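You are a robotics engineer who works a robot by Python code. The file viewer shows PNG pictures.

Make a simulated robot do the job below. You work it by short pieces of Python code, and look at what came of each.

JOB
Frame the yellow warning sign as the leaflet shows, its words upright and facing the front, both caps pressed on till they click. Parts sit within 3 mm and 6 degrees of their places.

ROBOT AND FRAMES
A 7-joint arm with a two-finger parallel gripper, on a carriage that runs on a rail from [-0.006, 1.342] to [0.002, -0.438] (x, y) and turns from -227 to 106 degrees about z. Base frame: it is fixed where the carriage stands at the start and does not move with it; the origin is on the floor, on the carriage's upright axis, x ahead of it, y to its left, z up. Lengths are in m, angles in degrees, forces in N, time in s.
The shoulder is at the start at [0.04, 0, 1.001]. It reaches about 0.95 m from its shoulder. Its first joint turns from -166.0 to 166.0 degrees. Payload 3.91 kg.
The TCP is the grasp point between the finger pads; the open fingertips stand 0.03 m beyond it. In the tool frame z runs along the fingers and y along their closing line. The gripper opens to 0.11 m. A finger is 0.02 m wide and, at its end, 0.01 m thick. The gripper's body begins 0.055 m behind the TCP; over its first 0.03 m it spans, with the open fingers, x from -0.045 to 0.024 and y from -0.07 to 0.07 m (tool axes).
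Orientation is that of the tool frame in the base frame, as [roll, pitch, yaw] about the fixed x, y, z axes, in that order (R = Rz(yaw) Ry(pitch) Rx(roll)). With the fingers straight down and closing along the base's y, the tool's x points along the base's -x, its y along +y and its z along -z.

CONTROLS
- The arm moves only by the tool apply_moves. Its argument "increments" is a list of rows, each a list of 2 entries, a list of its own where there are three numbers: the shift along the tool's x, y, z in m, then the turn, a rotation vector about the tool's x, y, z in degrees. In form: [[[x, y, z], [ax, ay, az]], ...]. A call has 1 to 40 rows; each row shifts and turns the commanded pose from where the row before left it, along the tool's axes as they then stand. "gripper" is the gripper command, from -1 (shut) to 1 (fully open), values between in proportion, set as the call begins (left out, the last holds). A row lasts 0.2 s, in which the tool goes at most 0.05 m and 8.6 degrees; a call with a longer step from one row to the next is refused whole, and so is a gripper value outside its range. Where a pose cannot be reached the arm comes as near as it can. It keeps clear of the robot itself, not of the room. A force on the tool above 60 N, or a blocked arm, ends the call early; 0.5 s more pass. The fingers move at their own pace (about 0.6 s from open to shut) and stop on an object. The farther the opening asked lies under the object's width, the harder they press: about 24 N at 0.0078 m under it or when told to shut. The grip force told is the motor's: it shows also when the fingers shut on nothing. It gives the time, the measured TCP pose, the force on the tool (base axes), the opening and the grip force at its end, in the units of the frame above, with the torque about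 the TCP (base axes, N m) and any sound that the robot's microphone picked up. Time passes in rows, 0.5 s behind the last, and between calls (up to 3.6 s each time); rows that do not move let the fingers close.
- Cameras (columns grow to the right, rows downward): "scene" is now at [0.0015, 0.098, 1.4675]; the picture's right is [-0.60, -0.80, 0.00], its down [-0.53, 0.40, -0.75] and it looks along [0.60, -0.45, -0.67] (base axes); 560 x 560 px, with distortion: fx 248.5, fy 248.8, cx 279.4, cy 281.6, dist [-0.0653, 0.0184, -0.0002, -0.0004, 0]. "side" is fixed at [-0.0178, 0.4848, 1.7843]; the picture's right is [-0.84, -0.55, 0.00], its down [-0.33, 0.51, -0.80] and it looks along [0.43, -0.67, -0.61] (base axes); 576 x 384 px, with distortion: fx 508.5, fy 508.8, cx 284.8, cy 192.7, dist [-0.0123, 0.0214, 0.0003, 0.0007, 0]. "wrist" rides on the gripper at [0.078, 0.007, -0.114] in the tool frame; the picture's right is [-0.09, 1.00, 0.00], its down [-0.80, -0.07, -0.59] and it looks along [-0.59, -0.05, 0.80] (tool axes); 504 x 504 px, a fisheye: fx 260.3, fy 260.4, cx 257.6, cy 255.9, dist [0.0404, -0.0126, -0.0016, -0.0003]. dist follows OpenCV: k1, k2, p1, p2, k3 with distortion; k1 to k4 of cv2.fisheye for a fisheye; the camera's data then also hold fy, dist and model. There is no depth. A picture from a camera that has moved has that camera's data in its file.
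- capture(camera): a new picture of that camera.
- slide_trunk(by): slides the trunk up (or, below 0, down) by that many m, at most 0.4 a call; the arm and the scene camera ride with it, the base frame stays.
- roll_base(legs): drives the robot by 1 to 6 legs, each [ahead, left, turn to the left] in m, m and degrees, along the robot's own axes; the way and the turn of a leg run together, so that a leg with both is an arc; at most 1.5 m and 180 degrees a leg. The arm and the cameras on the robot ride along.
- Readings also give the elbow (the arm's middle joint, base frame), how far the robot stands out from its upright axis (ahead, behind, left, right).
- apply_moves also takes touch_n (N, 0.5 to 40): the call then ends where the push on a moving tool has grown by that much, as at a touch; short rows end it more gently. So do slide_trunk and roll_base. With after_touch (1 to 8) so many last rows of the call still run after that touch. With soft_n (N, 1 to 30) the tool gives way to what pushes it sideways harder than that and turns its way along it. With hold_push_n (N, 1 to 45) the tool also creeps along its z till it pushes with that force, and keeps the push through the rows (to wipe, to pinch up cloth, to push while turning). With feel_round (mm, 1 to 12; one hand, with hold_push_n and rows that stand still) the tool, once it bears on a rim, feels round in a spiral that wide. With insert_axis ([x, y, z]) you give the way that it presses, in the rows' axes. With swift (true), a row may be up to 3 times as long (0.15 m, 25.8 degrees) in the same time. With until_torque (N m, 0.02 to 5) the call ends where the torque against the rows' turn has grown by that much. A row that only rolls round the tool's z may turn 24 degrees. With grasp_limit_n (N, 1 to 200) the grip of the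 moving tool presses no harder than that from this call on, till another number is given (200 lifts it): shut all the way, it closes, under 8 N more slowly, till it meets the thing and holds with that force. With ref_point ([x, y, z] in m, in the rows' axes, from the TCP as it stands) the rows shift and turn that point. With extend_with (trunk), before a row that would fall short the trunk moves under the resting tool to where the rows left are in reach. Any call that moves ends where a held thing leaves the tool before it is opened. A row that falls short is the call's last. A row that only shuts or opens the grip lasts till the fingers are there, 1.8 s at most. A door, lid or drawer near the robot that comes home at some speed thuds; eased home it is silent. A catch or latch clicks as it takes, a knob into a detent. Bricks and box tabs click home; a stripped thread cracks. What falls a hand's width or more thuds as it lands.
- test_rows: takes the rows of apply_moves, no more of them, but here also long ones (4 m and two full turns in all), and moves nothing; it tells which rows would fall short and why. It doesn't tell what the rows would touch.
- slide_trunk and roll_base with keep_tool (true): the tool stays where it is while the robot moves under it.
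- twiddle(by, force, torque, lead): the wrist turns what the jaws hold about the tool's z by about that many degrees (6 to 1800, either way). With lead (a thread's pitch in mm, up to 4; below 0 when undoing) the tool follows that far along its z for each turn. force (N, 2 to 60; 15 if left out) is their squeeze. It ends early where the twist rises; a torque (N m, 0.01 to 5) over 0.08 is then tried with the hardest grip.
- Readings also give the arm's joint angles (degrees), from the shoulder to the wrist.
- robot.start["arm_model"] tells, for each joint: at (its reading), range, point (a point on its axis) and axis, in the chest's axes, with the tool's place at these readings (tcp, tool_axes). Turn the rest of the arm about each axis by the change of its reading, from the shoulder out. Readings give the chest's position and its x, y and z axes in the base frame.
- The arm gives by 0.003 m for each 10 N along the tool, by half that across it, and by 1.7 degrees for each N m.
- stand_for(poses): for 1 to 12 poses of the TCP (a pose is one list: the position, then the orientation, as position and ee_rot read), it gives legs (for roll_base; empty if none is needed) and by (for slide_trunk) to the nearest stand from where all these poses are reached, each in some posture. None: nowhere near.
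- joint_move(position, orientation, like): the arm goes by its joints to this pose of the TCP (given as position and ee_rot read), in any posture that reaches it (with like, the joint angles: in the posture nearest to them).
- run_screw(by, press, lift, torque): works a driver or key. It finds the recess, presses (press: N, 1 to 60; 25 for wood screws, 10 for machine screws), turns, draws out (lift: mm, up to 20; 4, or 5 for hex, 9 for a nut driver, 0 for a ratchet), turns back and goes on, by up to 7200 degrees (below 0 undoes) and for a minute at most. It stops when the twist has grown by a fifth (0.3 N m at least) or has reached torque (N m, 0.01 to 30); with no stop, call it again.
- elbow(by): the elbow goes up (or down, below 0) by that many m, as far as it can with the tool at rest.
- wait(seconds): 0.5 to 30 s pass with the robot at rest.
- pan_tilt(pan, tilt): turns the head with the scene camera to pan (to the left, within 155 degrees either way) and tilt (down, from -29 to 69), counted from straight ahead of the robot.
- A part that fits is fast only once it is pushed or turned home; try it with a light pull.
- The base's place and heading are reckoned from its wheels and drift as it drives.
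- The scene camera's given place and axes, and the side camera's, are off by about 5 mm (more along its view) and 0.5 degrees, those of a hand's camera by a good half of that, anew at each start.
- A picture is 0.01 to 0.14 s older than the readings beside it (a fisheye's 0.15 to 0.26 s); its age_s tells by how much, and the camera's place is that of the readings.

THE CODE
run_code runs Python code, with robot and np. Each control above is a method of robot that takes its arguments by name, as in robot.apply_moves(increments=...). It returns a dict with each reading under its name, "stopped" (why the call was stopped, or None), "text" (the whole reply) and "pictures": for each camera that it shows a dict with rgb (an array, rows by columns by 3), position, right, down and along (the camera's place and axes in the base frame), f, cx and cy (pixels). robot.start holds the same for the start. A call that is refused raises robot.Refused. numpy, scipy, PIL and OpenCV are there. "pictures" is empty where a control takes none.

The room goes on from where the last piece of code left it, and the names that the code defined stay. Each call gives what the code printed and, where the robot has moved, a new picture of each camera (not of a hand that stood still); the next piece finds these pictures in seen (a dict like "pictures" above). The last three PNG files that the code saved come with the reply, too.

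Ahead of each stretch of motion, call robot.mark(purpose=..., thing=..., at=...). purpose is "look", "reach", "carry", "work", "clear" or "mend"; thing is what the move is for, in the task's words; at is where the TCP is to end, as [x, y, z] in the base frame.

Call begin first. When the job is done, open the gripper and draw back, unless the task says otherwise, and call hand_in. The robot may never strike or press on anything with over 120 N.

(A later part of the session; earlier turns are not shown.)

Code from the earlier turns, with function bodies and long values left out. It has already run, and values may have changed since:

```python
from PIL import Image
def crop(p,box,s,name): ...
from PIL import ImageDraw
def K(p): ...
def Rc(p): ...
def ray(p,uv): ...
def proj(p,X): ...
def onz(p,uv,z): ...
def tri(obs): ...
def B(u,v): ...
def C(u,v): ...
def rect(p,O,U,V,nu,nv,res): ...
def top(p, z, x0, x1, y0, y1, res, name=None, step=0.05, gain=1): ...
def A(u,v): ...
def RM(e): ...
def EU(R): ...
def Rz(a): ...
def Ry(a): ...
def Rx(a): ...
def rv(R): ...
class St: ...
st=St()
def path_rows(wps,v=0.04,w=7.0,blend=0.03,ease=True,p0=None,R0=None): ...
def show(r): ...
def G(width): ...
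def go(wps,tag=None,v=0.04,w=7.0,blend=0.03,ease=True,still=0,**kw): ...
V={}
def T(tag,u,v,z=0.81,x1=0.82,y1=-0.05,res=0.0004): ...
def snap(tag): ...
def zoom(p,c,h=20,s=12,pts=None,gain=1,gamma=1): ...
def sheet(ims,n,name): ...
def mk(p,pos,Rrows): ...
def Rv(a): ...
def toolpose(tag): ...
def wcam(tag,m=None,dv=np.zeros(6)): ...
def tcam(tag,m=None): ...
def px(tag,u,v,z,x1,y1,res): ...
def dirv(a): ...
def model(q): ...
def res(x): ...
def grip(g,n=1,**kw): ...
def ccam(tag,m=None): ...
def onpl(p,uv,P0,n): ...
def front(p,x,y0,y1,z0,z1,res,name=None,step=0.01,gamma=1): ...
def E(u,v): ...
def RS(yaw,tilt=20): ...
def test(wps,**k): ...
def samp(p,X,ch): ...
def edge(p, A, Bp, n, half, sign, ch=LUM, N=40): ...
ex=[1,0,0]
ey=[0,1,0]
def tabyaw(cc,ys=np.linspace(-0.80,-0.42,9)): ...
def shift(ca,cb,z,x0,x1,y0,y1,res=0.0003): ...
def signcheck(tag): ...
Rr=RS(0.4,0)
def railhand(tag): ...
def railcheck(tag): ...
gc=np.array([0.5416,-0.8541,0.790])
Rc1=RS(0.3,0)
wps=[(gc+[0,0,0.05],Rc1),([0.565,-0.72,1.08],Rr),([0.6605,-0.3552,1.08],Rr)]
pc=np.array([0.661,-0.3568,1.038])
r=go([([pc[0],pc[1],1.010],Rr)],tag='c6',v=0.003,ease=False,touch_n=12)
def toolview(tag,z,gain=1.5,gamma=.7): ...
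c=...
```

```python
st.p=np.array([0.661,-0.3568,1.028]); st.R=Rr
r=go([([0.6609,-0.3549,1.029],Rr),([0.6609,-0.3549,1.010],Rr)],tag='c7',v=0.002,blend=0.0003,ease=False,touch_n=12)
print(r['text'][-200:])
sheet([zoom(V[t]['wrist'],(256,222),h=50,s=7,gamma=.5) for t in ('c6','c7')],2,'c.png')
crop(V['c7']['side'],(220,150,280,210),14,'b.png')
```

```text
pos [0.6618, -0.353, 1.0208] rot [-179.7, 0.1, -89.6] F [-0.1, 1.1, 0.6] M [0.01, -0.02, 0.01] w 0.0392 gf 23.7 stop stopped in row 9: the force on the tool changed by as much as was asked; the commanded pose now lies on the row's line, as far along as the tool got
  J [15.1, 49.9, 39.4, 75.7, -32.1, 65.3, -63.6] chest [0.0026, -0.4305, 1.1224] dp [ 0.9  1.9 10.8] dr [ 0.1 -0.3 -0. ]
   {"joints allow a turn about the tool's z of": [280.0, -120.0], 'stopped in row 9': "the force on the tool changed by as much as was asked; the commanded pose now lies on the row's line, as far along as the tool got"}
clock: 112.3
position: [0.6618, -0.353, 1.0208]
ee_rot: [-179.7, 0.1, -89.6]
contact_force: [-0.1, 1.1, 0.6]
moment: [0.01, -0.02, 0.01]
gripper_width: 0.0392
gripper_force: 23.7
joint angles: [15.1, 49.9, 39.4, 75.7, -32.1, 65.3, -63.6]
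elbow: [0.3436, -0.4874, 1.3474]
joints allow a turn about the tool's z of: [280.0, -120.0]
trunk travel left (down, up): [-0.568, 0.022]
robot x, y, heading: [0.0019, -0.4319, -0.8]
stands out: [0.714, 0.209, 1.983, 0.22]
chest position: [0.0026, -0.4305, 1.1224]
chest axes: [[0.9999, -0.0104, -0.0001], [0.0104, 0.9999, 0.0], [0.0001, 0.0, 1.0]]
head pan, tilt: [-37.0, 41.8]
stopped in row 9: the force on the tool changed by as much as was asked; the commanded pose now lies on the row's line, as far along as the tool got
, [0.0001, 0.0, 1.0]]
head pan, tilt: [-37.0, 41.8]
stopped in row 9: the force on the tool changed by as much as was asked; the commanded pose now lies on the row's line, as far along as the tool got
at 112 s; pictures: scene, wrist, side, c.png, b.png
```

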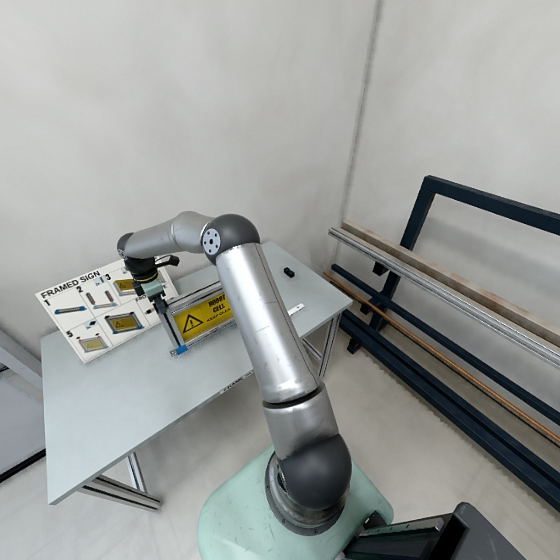

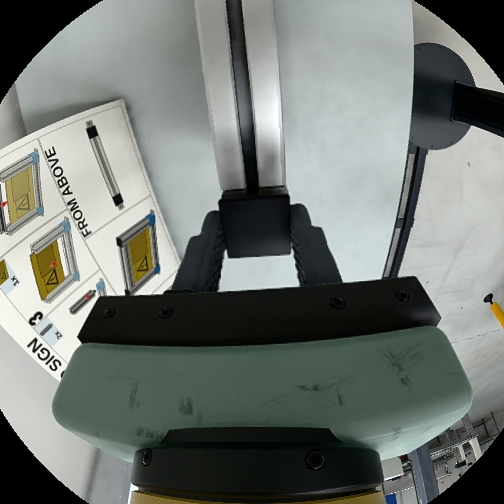

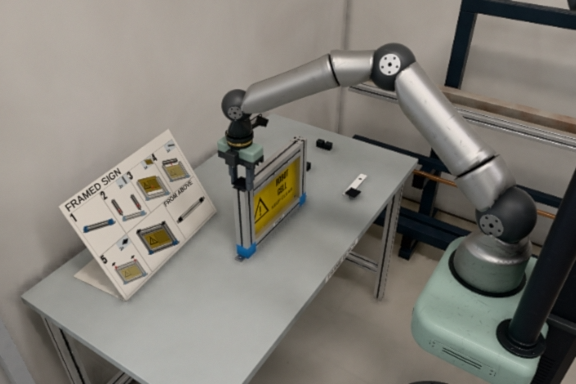

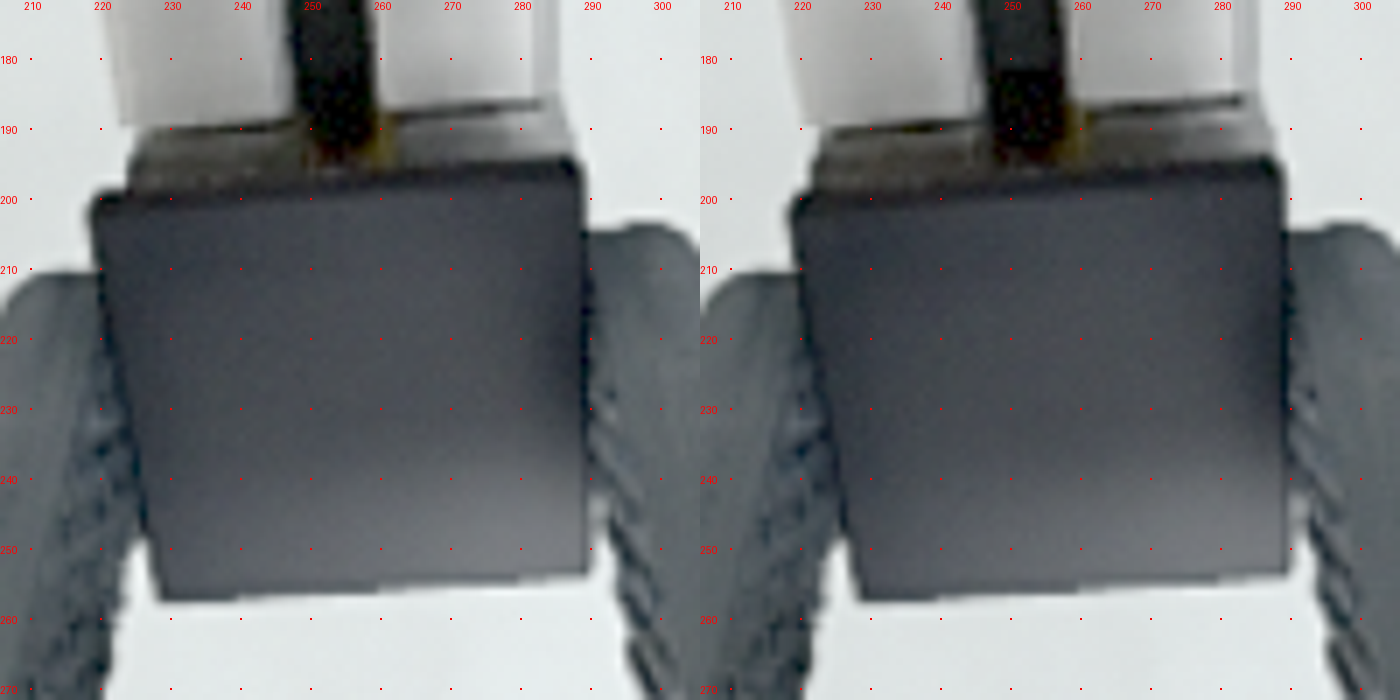

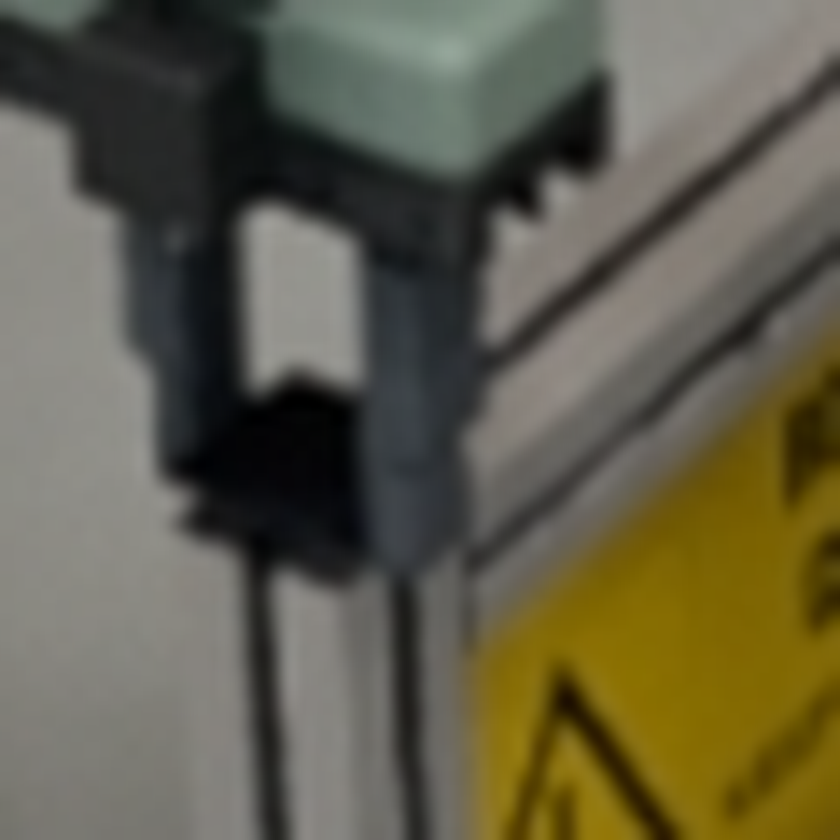

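```python
st.p=np.array([0.6609,-0.3549,1.023]); st.R=Rr
r=grip(G(0.048)); snap('c8')
r=go([([0.6609,-0.3549,1.039],Rr)],tag='c9',v=0.016,ease=False)
r=grip(G(0.014)); snap('c10')
sheet([zoom(V[t]['wrist'],(256,215),h=50,s=7,gamma=.5) for t in ('c8','c9')],2,'c.png')
crop(V['c10']['side'],(220,150,280,210),14,'b.png')
```

```text
pos [0.661, -0.3541, 1.0198] rot [-179.6, 0.1, -89.6] F [-0.3, 0.0, 0.1] M [-0.03, 0.01, 0.02] w 0.0479 gf 0.0 stop None
  J [15.2, 49.8, 39.4, 75.9, -32.1, 65.2, -63.7] chest [0.0025, -0.4305, 1.1224] dp [ 0.1  0.8 -3.2] dr [ 0.1 -0.4 -0. ]
   {'mean force': [-0.09, 0.06, 0.17], "joints allow a turn about the tool's z of": [280.0, -120.0]}
pos [0.6607, -0.3542, 1.0358] rot [-179.7, 0.1, -89.6] F [0.7, 0.1, 0.3] M [-0.02, 0.01, -0.01] w 0.0479 gf 0.0 stop None
  J [15.3, 48.8, 39.8, 75.2, -31.4, 66.7, -64.1] chest [0.0025, -0.4305, 1.1225] dp [-0.2  0.7 -3.2] dr [ 0.1 -0.3 -0. ]
   {"joints allow a turn about the tool's z of": [280.0, -120.0]}
pos [0.6607, -0.3542, 1.0359] rot [-179.7, 0.1, -89.6] F [-0.3, 0.9, 0.4] M [-0.01, 0.01, -0.02] w 0.0141 gf 0.0 stop None
  J [15.3, 48.8, 39.8, 75.1, -31.4, 66.7, -64.1] chest [0.0025, -0.4305, 1.1225] dp [-0.2  0.7 -3.1] dr [ 0.1 -0.3 -0. ]
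   {'mean force': [0.03, 0.27, -0.06], "joints allow a turn about the tool's z of": [280.0, -120.0]}
at 114 s; pictures: scene, wrist, side, c.png, b.png
```

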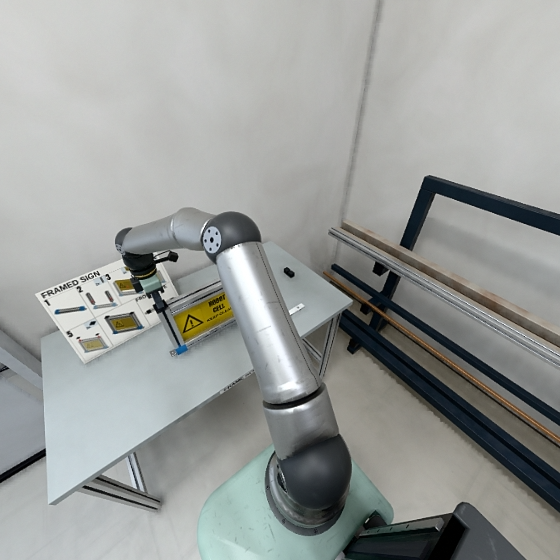

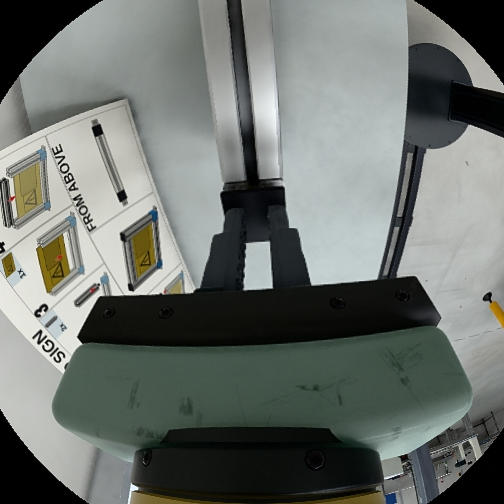

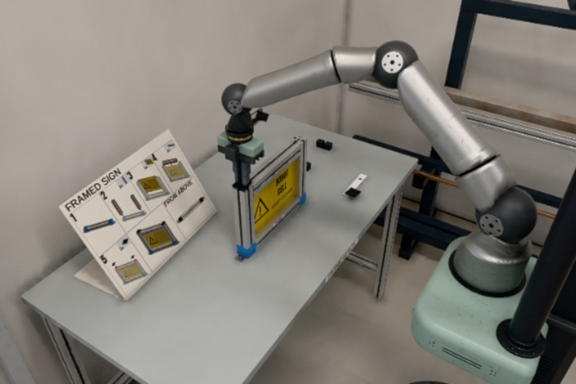

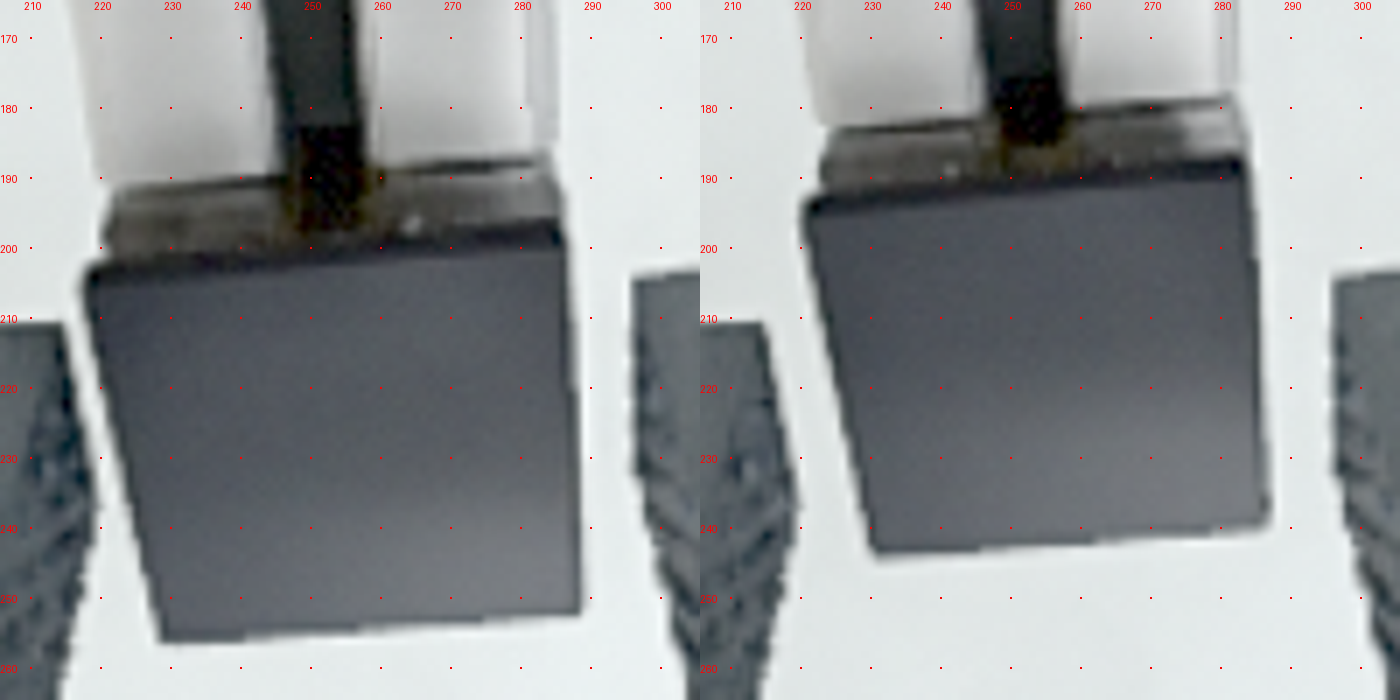

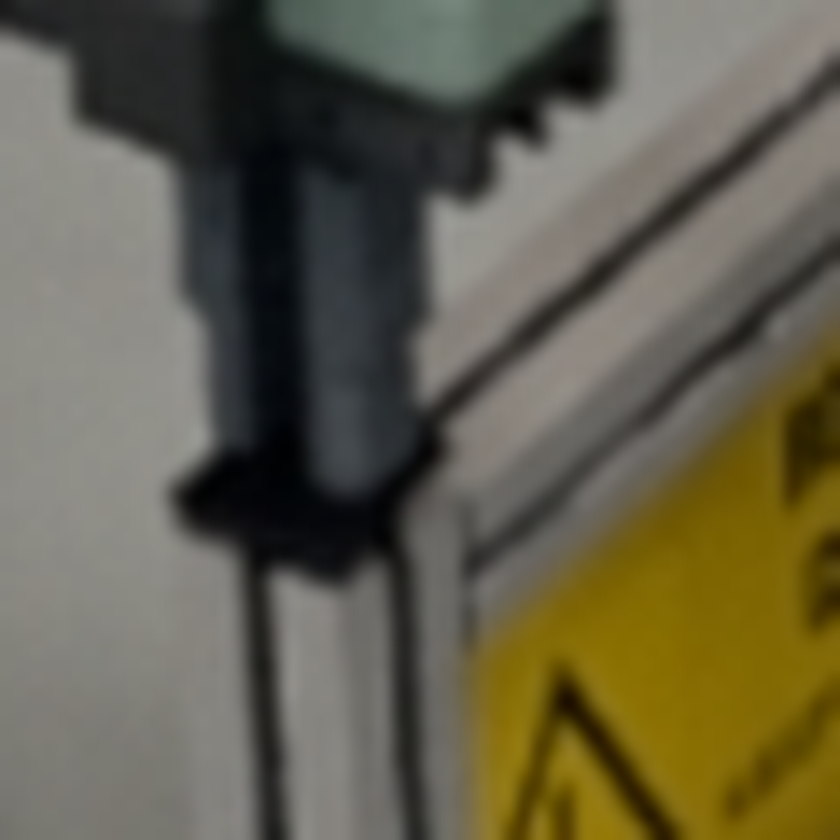

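```python
robot.mark(purpose='work',thing='first cap',at=[0.6612,-0.3552,1.022])
r=go([([0.6612,-0.3552,1.034],Rr),([0.6612,-0.3552,1.016],Rr)],tag='c11',v=0.003,blend=0.0005,ease=False,touch_n=35)
print(r['text'])
sheet([zoom(V[t]['wrist'],(256,215),h=50,s=7,gamma=.5) for t in ('c10','c11')],2,'c.png')
crop(V['c11']['side'],(220,150,280,210),14,'b.png')
```

```text
pos [0.6608, -0.354, 1.0255] rot [-179.6, 0.1, -89.6] F [0.4, -0.5, 22.9] M [-0.1, 0.24, 0.01] w 0.0141 gf 0.4 stop None
  J [15.0, 49.7, 39.2, 75.4, -31.8, 65.7, -63.9] chest [0.0008, -0.431, 1.1231] dp [-0.4  1.2  9.5] dr [ 0.1 -0.4 -0. ]
   {"joints allow a turn about the tool's z of": [280.0, -120.0], 'heard': 'snap'}
clock: 116.0
position: [0.6608, -0.354, 1.0255]
ee_rot: [-179.6, 0.1, -89.6]
contact_force: [0.4, -0.5, 22.9]
moment: [-0.1, 0.24, 0.01]
gripper_width: 0.0141
gripper_force: 0.4
joint angles: [15.0, 49.7, 39.2, 75.4, -31.8, 65.7, -63.9]
elbow: [0.3459, -0.4899, 1.3467]
joints allow a turn about the tool's z of: [280.0, -120.0]
trunk travel left (down, up): [-0.568, 0.022]
robot x, y, heading: [0.0019, -0.4319, -0.8]
stands out: [0.714, 0.209, 1.983, 0.22]
chest position: [0.0008, -0.431, 1.1231]
chest axes: [[0.9999, -0.0104, 0.0013], [0.0104, 0.9999, 0.0002], [-0.0013, -0.0002, 1.0]]
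head pan, tilt: [-37.0, 41.8]
heard: snap
at 116 s; pictures: scene, wrist, side, c.png, b.png
```

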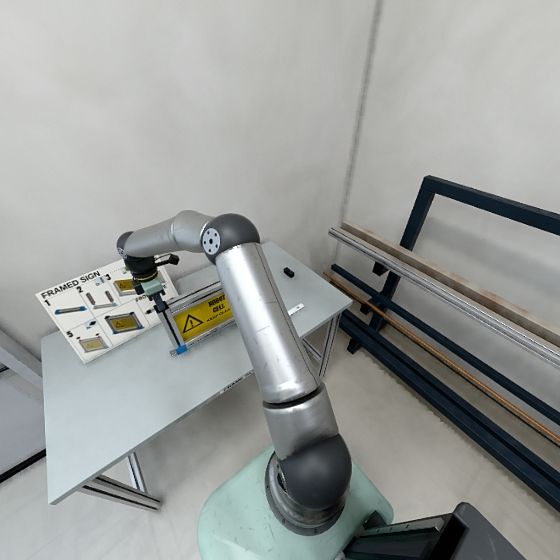

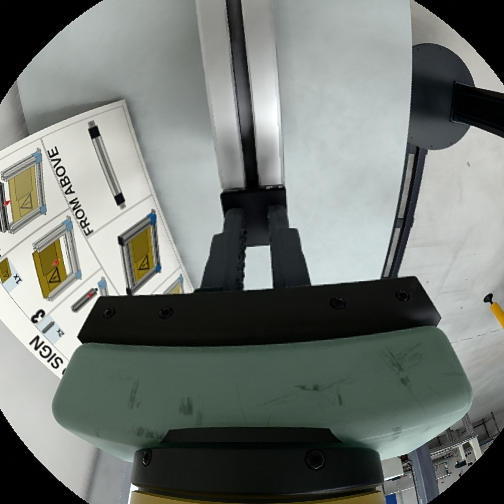

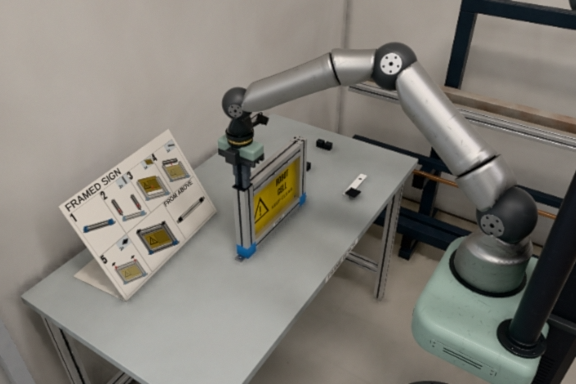

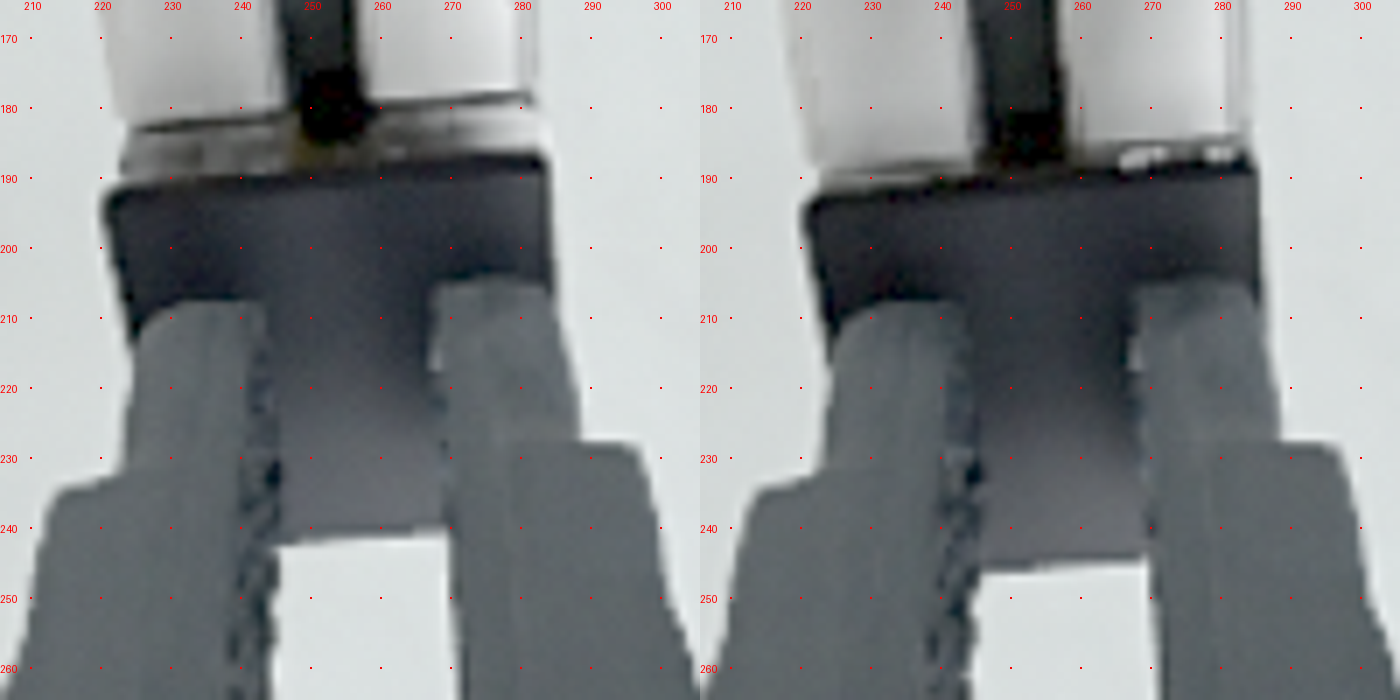

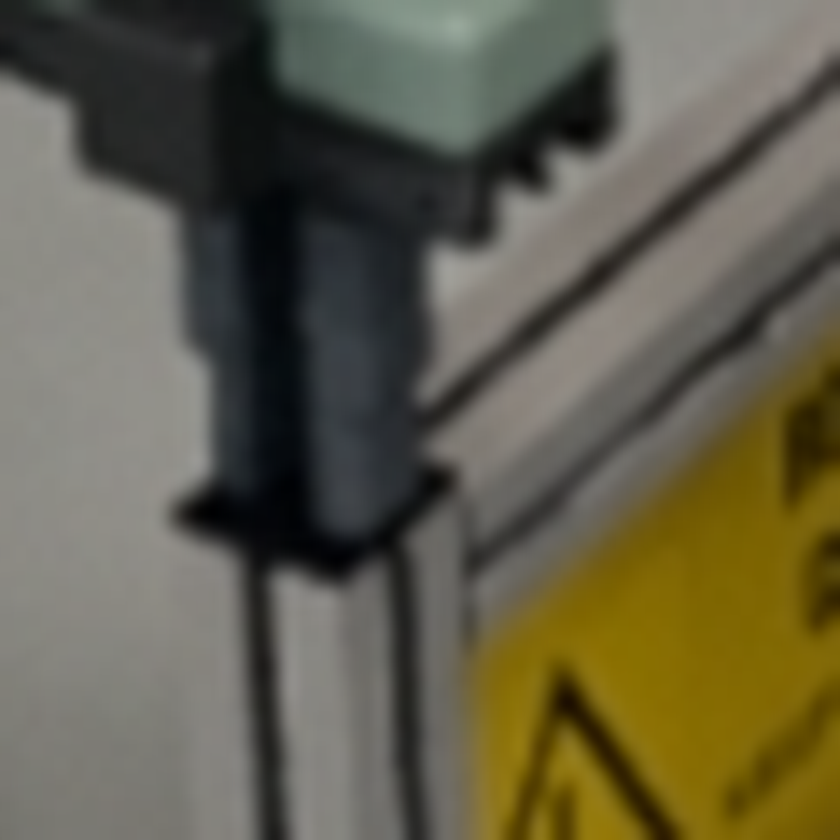

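```python
robot.mark(purpose='clear',thing='first cap',at=[0.6612,-0.3552,1.05])
r=go([([0.6612,-0.3552,1.05],Rr)],tag='c12',v=0.02,ease=False)
Rc2=RS(-4.7,0); gd=np.array([0.5218,-0.758,0.79])
wps=[([0.625,-0.44,1.055],RS(-1,0)),([0.545,-0.66,1.0],RS(-3.5,0)),([0.5218,-0.758,0.835],Rc2)]
robot.mark(purpose='reach',thing='second cap',at=gd.tolist())
if test(wps,blend=0.05):
    r=go(wps,tag='d1',blend=0.05,gripper=G(0.056))
    top(ccam('d1'),0.769,0.475,0.575,-0.82,-0.70,0.0001,'a.png',step=0.01,gain=1.3)
    crop(V['d1']['side'],(220,150,280,210),14,'b.png')
    front(V['d1']['scene'],0.648,-0.42,-0.31,0.94,1.05,0.00015,'c.png',step=0.02,gamma=.7)
```

```text
pos [0.6593, -0.3551, 1.0466] rot [-179.6, 0.1, -89.6] F [0.2, 1.0, 0.0] M [0.03, -0.03, -0.01] w 0.0141 gf 0.0 stop None
  J [15.2, 48.0, 39.7, 74.4, -30.7, 67.9, -64.7] chest [0.0026, -0.4283, 1.1226] dp [-1.9  0.1 -3.4] dr [ 0.1 -0.4 -0. ]
   {"joints allow a turn about the tool's z of": [280.0, -120.0]}
every row is in reach
pos [0.5226, -0.7572, 0.8314] rot [-180.0, 0.3, -94.8] F [0.2, -0.7, 0.0] M [-0.04, 0.01, -0.02] w 0.056 gf 0.0 stop None
  J [53.2, 60.7, 29.3, 87.0, -38.5, 42.7, -93.5] chest [0.0026, -0.4282, 1.1228] dp [ 0.8  0.8 -3.6] dr [ 0.3  -0.02 -0.1 ]
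   {"joints allow a turn about the tool's z of": [330.0, -90.0]}
at 120 s; pictures: scene, wrist, side, a.png, b.png, c.png
```

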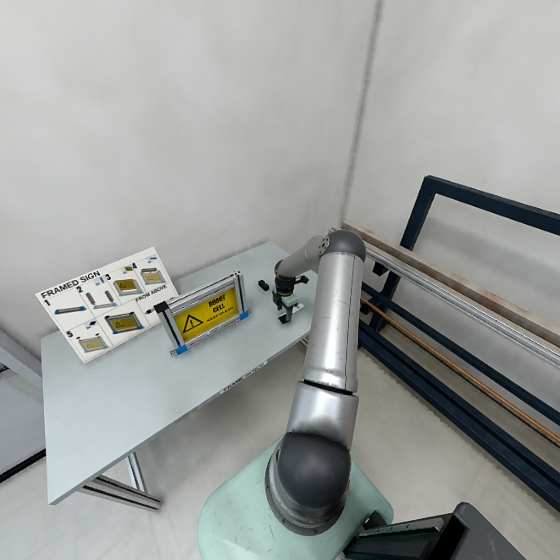

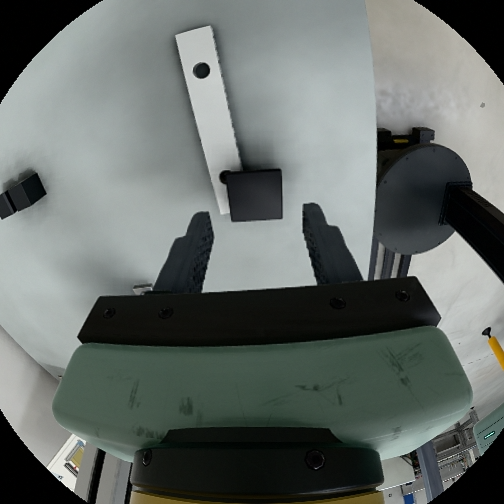

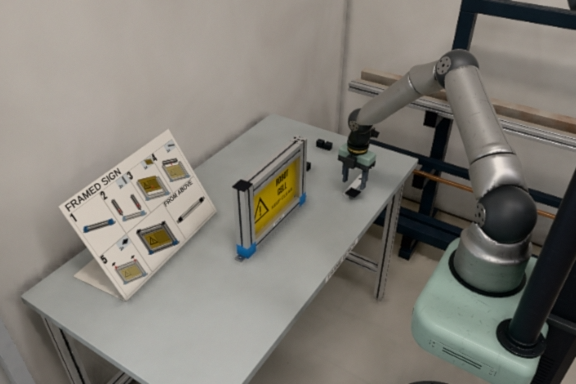

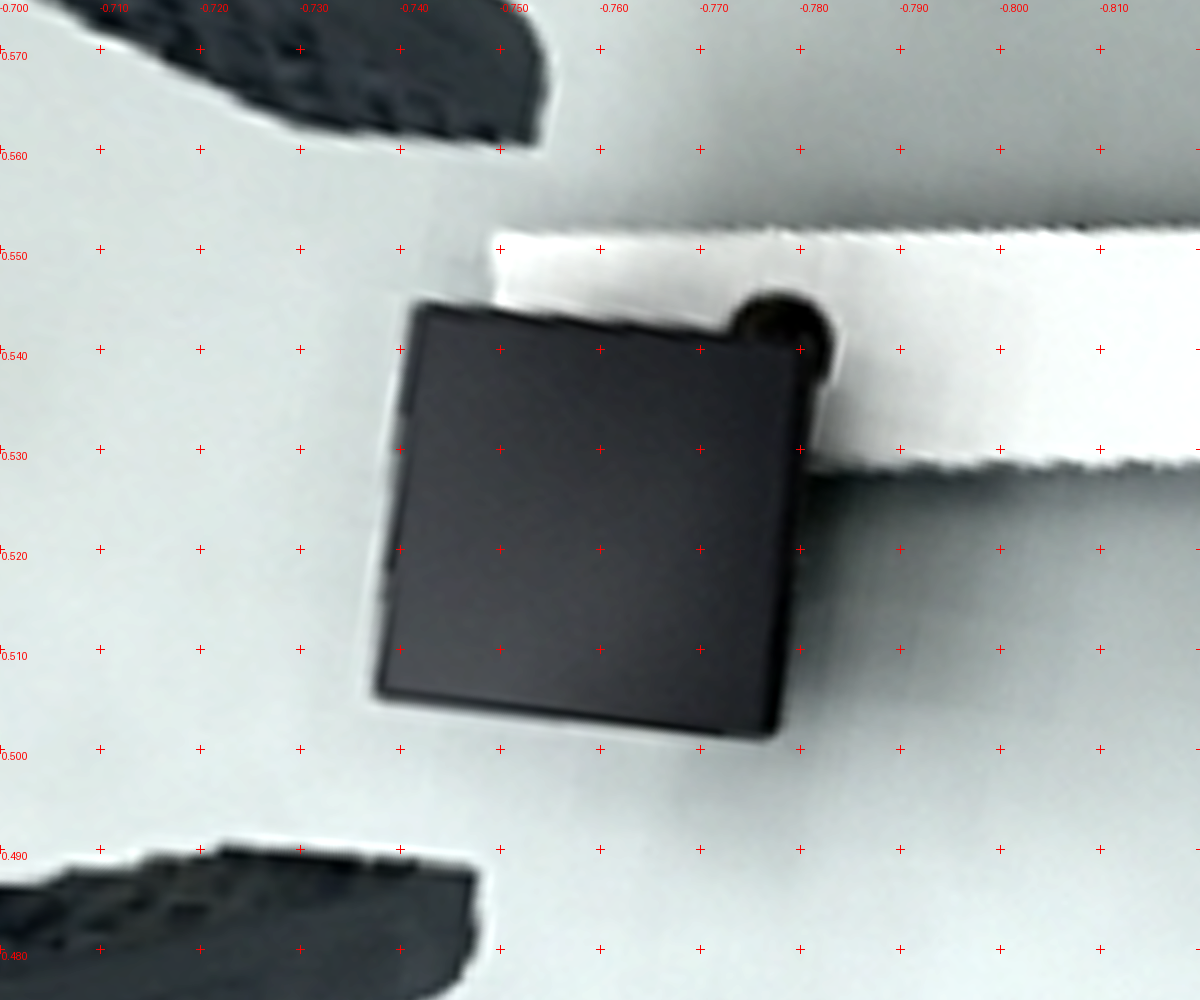

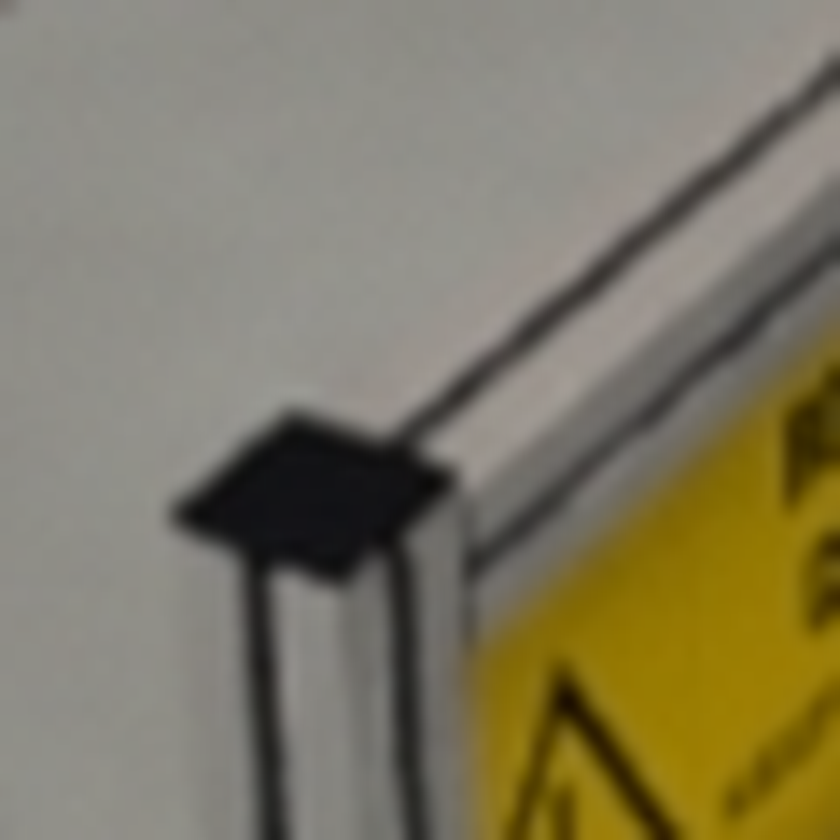

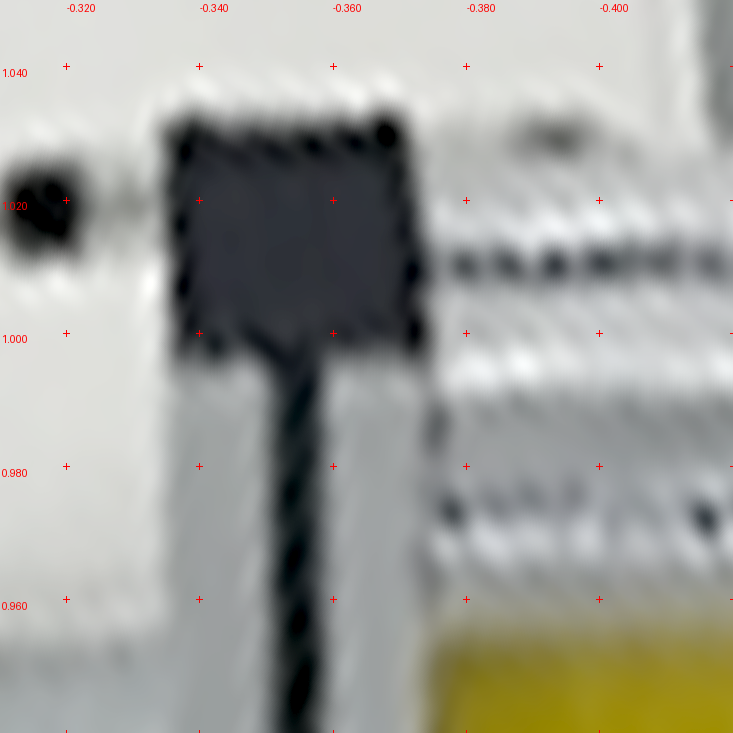

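```python
Rc2=RS(-6.1,0); gd=np.array([0.5229,-0.7594,0.7925])
r=go([(gd,Rc2)],tag='d2',v=0.02,touch_n=4,ease=False)
sheet([toolview('c2',0.0205,2),toolview('d2',0.023,2)],2,'a.png')
```

```text
pos [0.5247, -0.7587, 0.7882] rot [-179.9, 0.2, -95.6] F [0.5, -0.6, 1.3] M [-0.05, 0.04, -0.04] w 0.056 gf 0.1 stop None
  J [51.6, 65.4, 27.0, 84.6, -39.6, 39.9, -92.1] chest [0.0026, -0.4283, 1.1228] dp [ 1.8  0.7 -4.3] dr [ 0.19 -0.12  0.5 ]
   {"joints allow a turn about the tool's z of": [330.0, -90.0]}
at 122 s; pictures: scene, wrist, side, a.png
```

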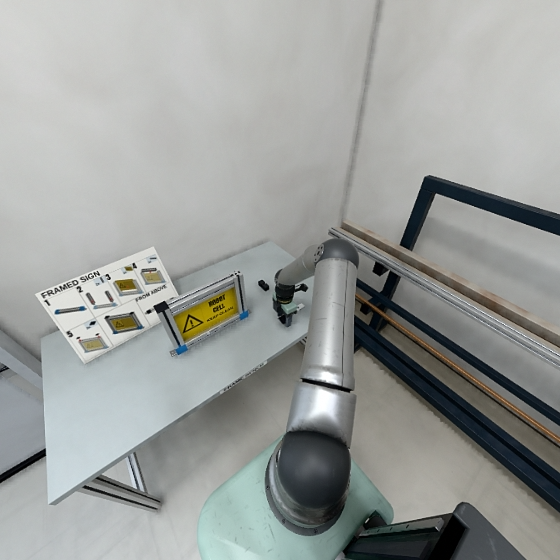

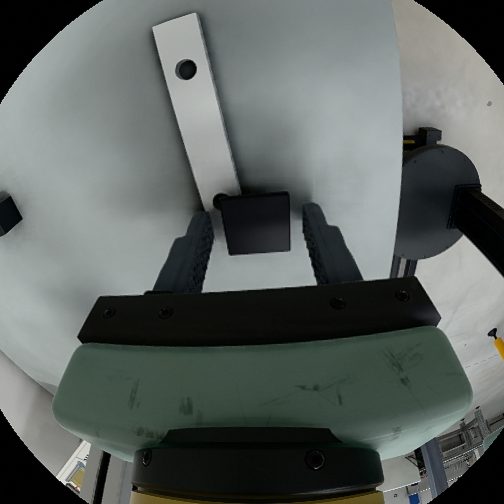

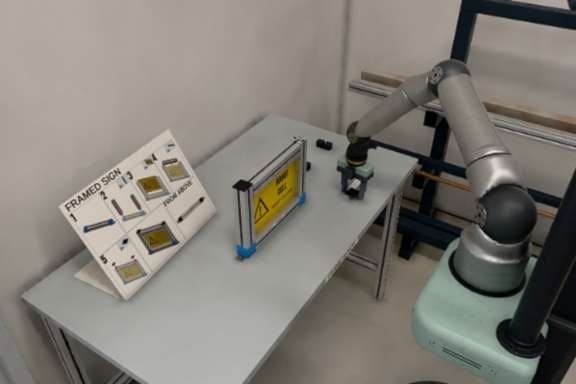

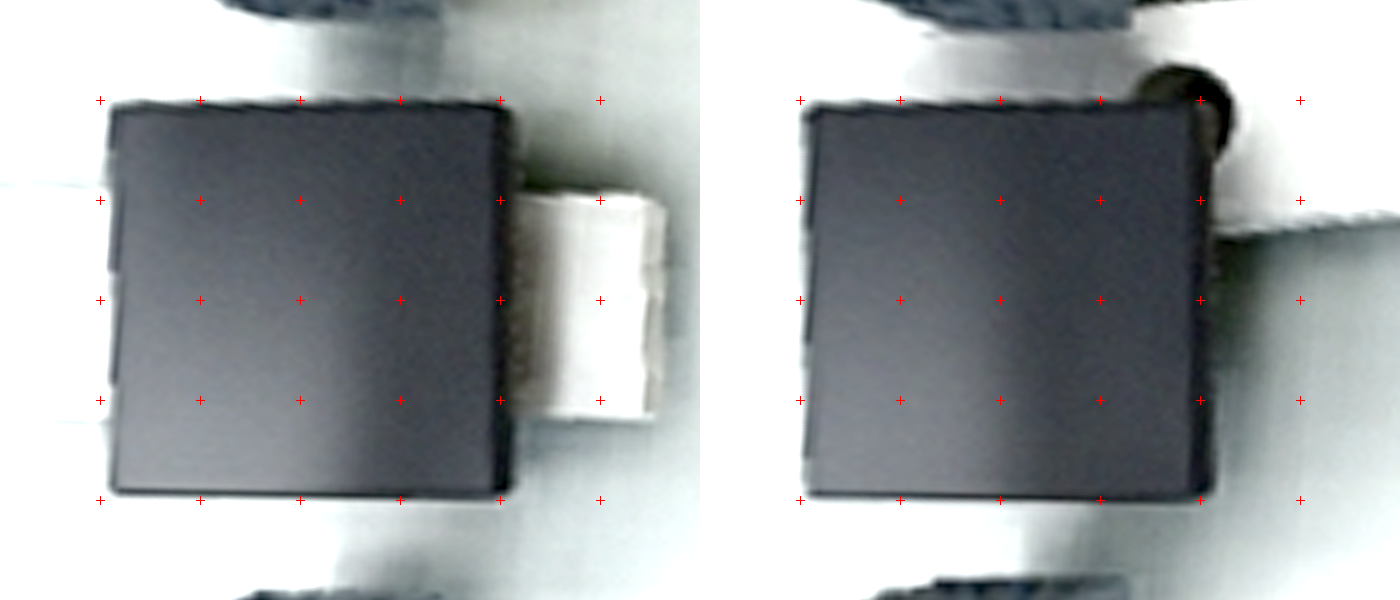

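```python
r=grip(-1); snap('d3')
wps=[(gd+[0,0,0.05],Rc2),([0.555,-0.725,1.078],RS(-2,0)),([0.6623,-0.6345,1.078],Rr)]
if 0.034<r['gripper_width']<0.043 and test(wps,blend=0.04):
    robot.mark(purpose='carry',thing='second cap',at=[0.6623,-0.6345,1.022])
    r=go(wps,tag='d4',blend=0.04)
    sheet([toolview('c4',0.0865,1,1),toolview('d4',0.0845,1,1),toolview('c4',0.0205,2),toolview('d4',0.023,2)],2,'a.png')
```

```text
pos [0.5249, -0.7587, 0.7881] rot [-179.9, 0.2, -96.1] F [-0.2, 0.1, -0.8] M [0.01, 0.0, -0.01] w 0.0387 gf 23.4 stop None
  J [51.5, 65.3, 26.9, 84.6, -39.5, 39.8, -91.7] chest [0.0026, -0.4283, 1.1228] dp [ 2.   0.7 -4.4] dr [ 0.19 -0.12 -0.  ]
   {'mean force': [-0.1, -0.01, -0.26], "joints allow a turn about the tool's z of": [330.0, -90.0]}
every row is in reach
pos [0.6612, -0.6356, 1.0734] rot [-179.9, 0.1, -89.3] F [-0.1, 0.1, 0.5] M [0.02, -0.01, 0.02] w 0.0387 gf 23.3 stop None
  J [36.7, 51.2, 38.6, 62.8, -30.0, 75.2, -93.0] chest [0.0024, -0.4284, 1.1231] dp [-1.1 -1.1 -4.6] dr [ 0.1 -0.1  0.3]
   {"joints allow a turn about the tool's z of": [290.0, -90.0]}
at 126 s; pictures: scene, wrist, side, a.png
```

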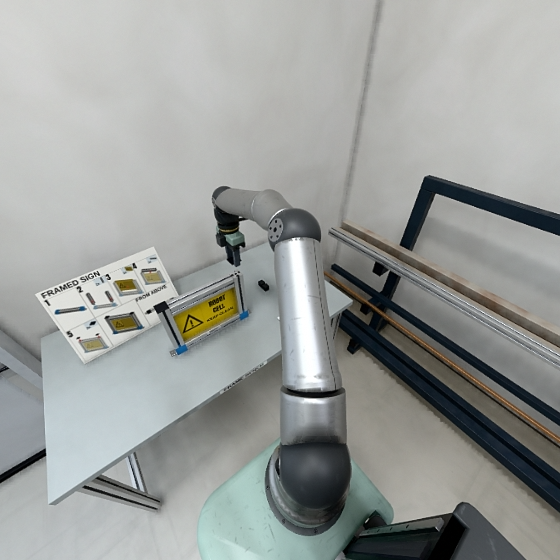

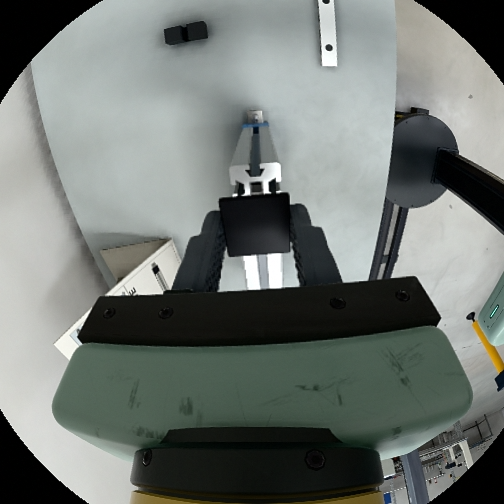

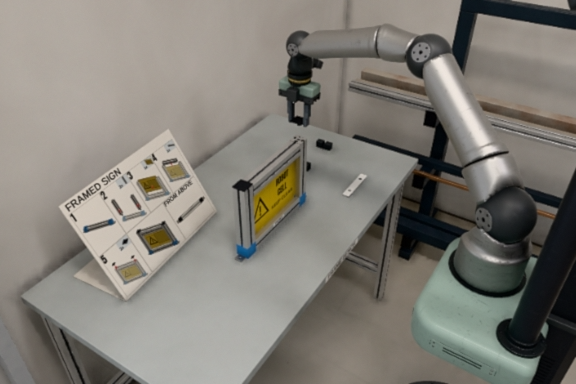

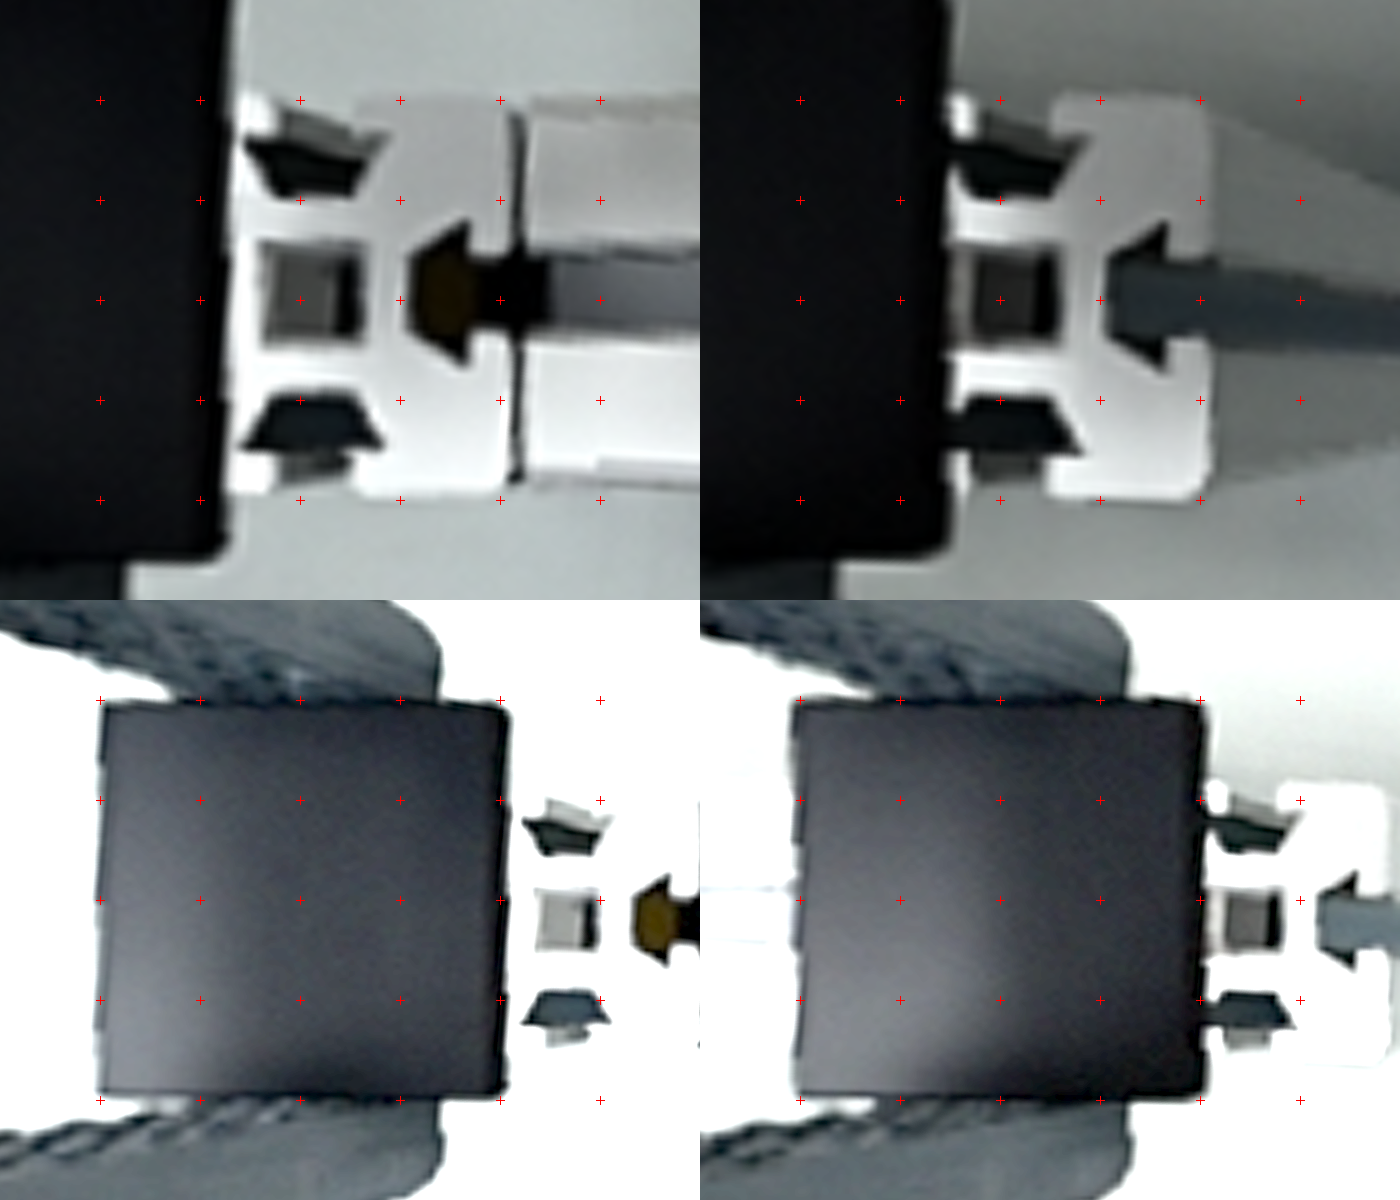

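```python
pd=np.array([0.6627,-0.6347,1.038])
r=go([(pd,Rr)],tag='d5',v=0.02)
sheet([toolview('c5',0.0455,1,1),toolview('d5',0.045,1,1),toolview('c7',0.0305,1,1),toolview('d5',0.023,2)],2,'a.png')
```

```text
pos [0.665, -0.6335, 1.0337] rot [-180.0, 0.2, -89.3] F [0.6, -0.1, -0.2] M [-0.04, 0.03, 0.03] w 0.0387 gf 23.7 stop None
  J [36.5, 53.4, 37.4, 65.1, -30.9, 70.9, -92.1] chest [0.0027, -0.4283, 1.1231] dp [ 2.3  1.2 -4.3] dr [0.2 0.  0.3]
   {"joints allow a turn about the tool's z of": [300.0, -90.0]}
at 128 s; pictures: scene, wrist, side, a.png
```

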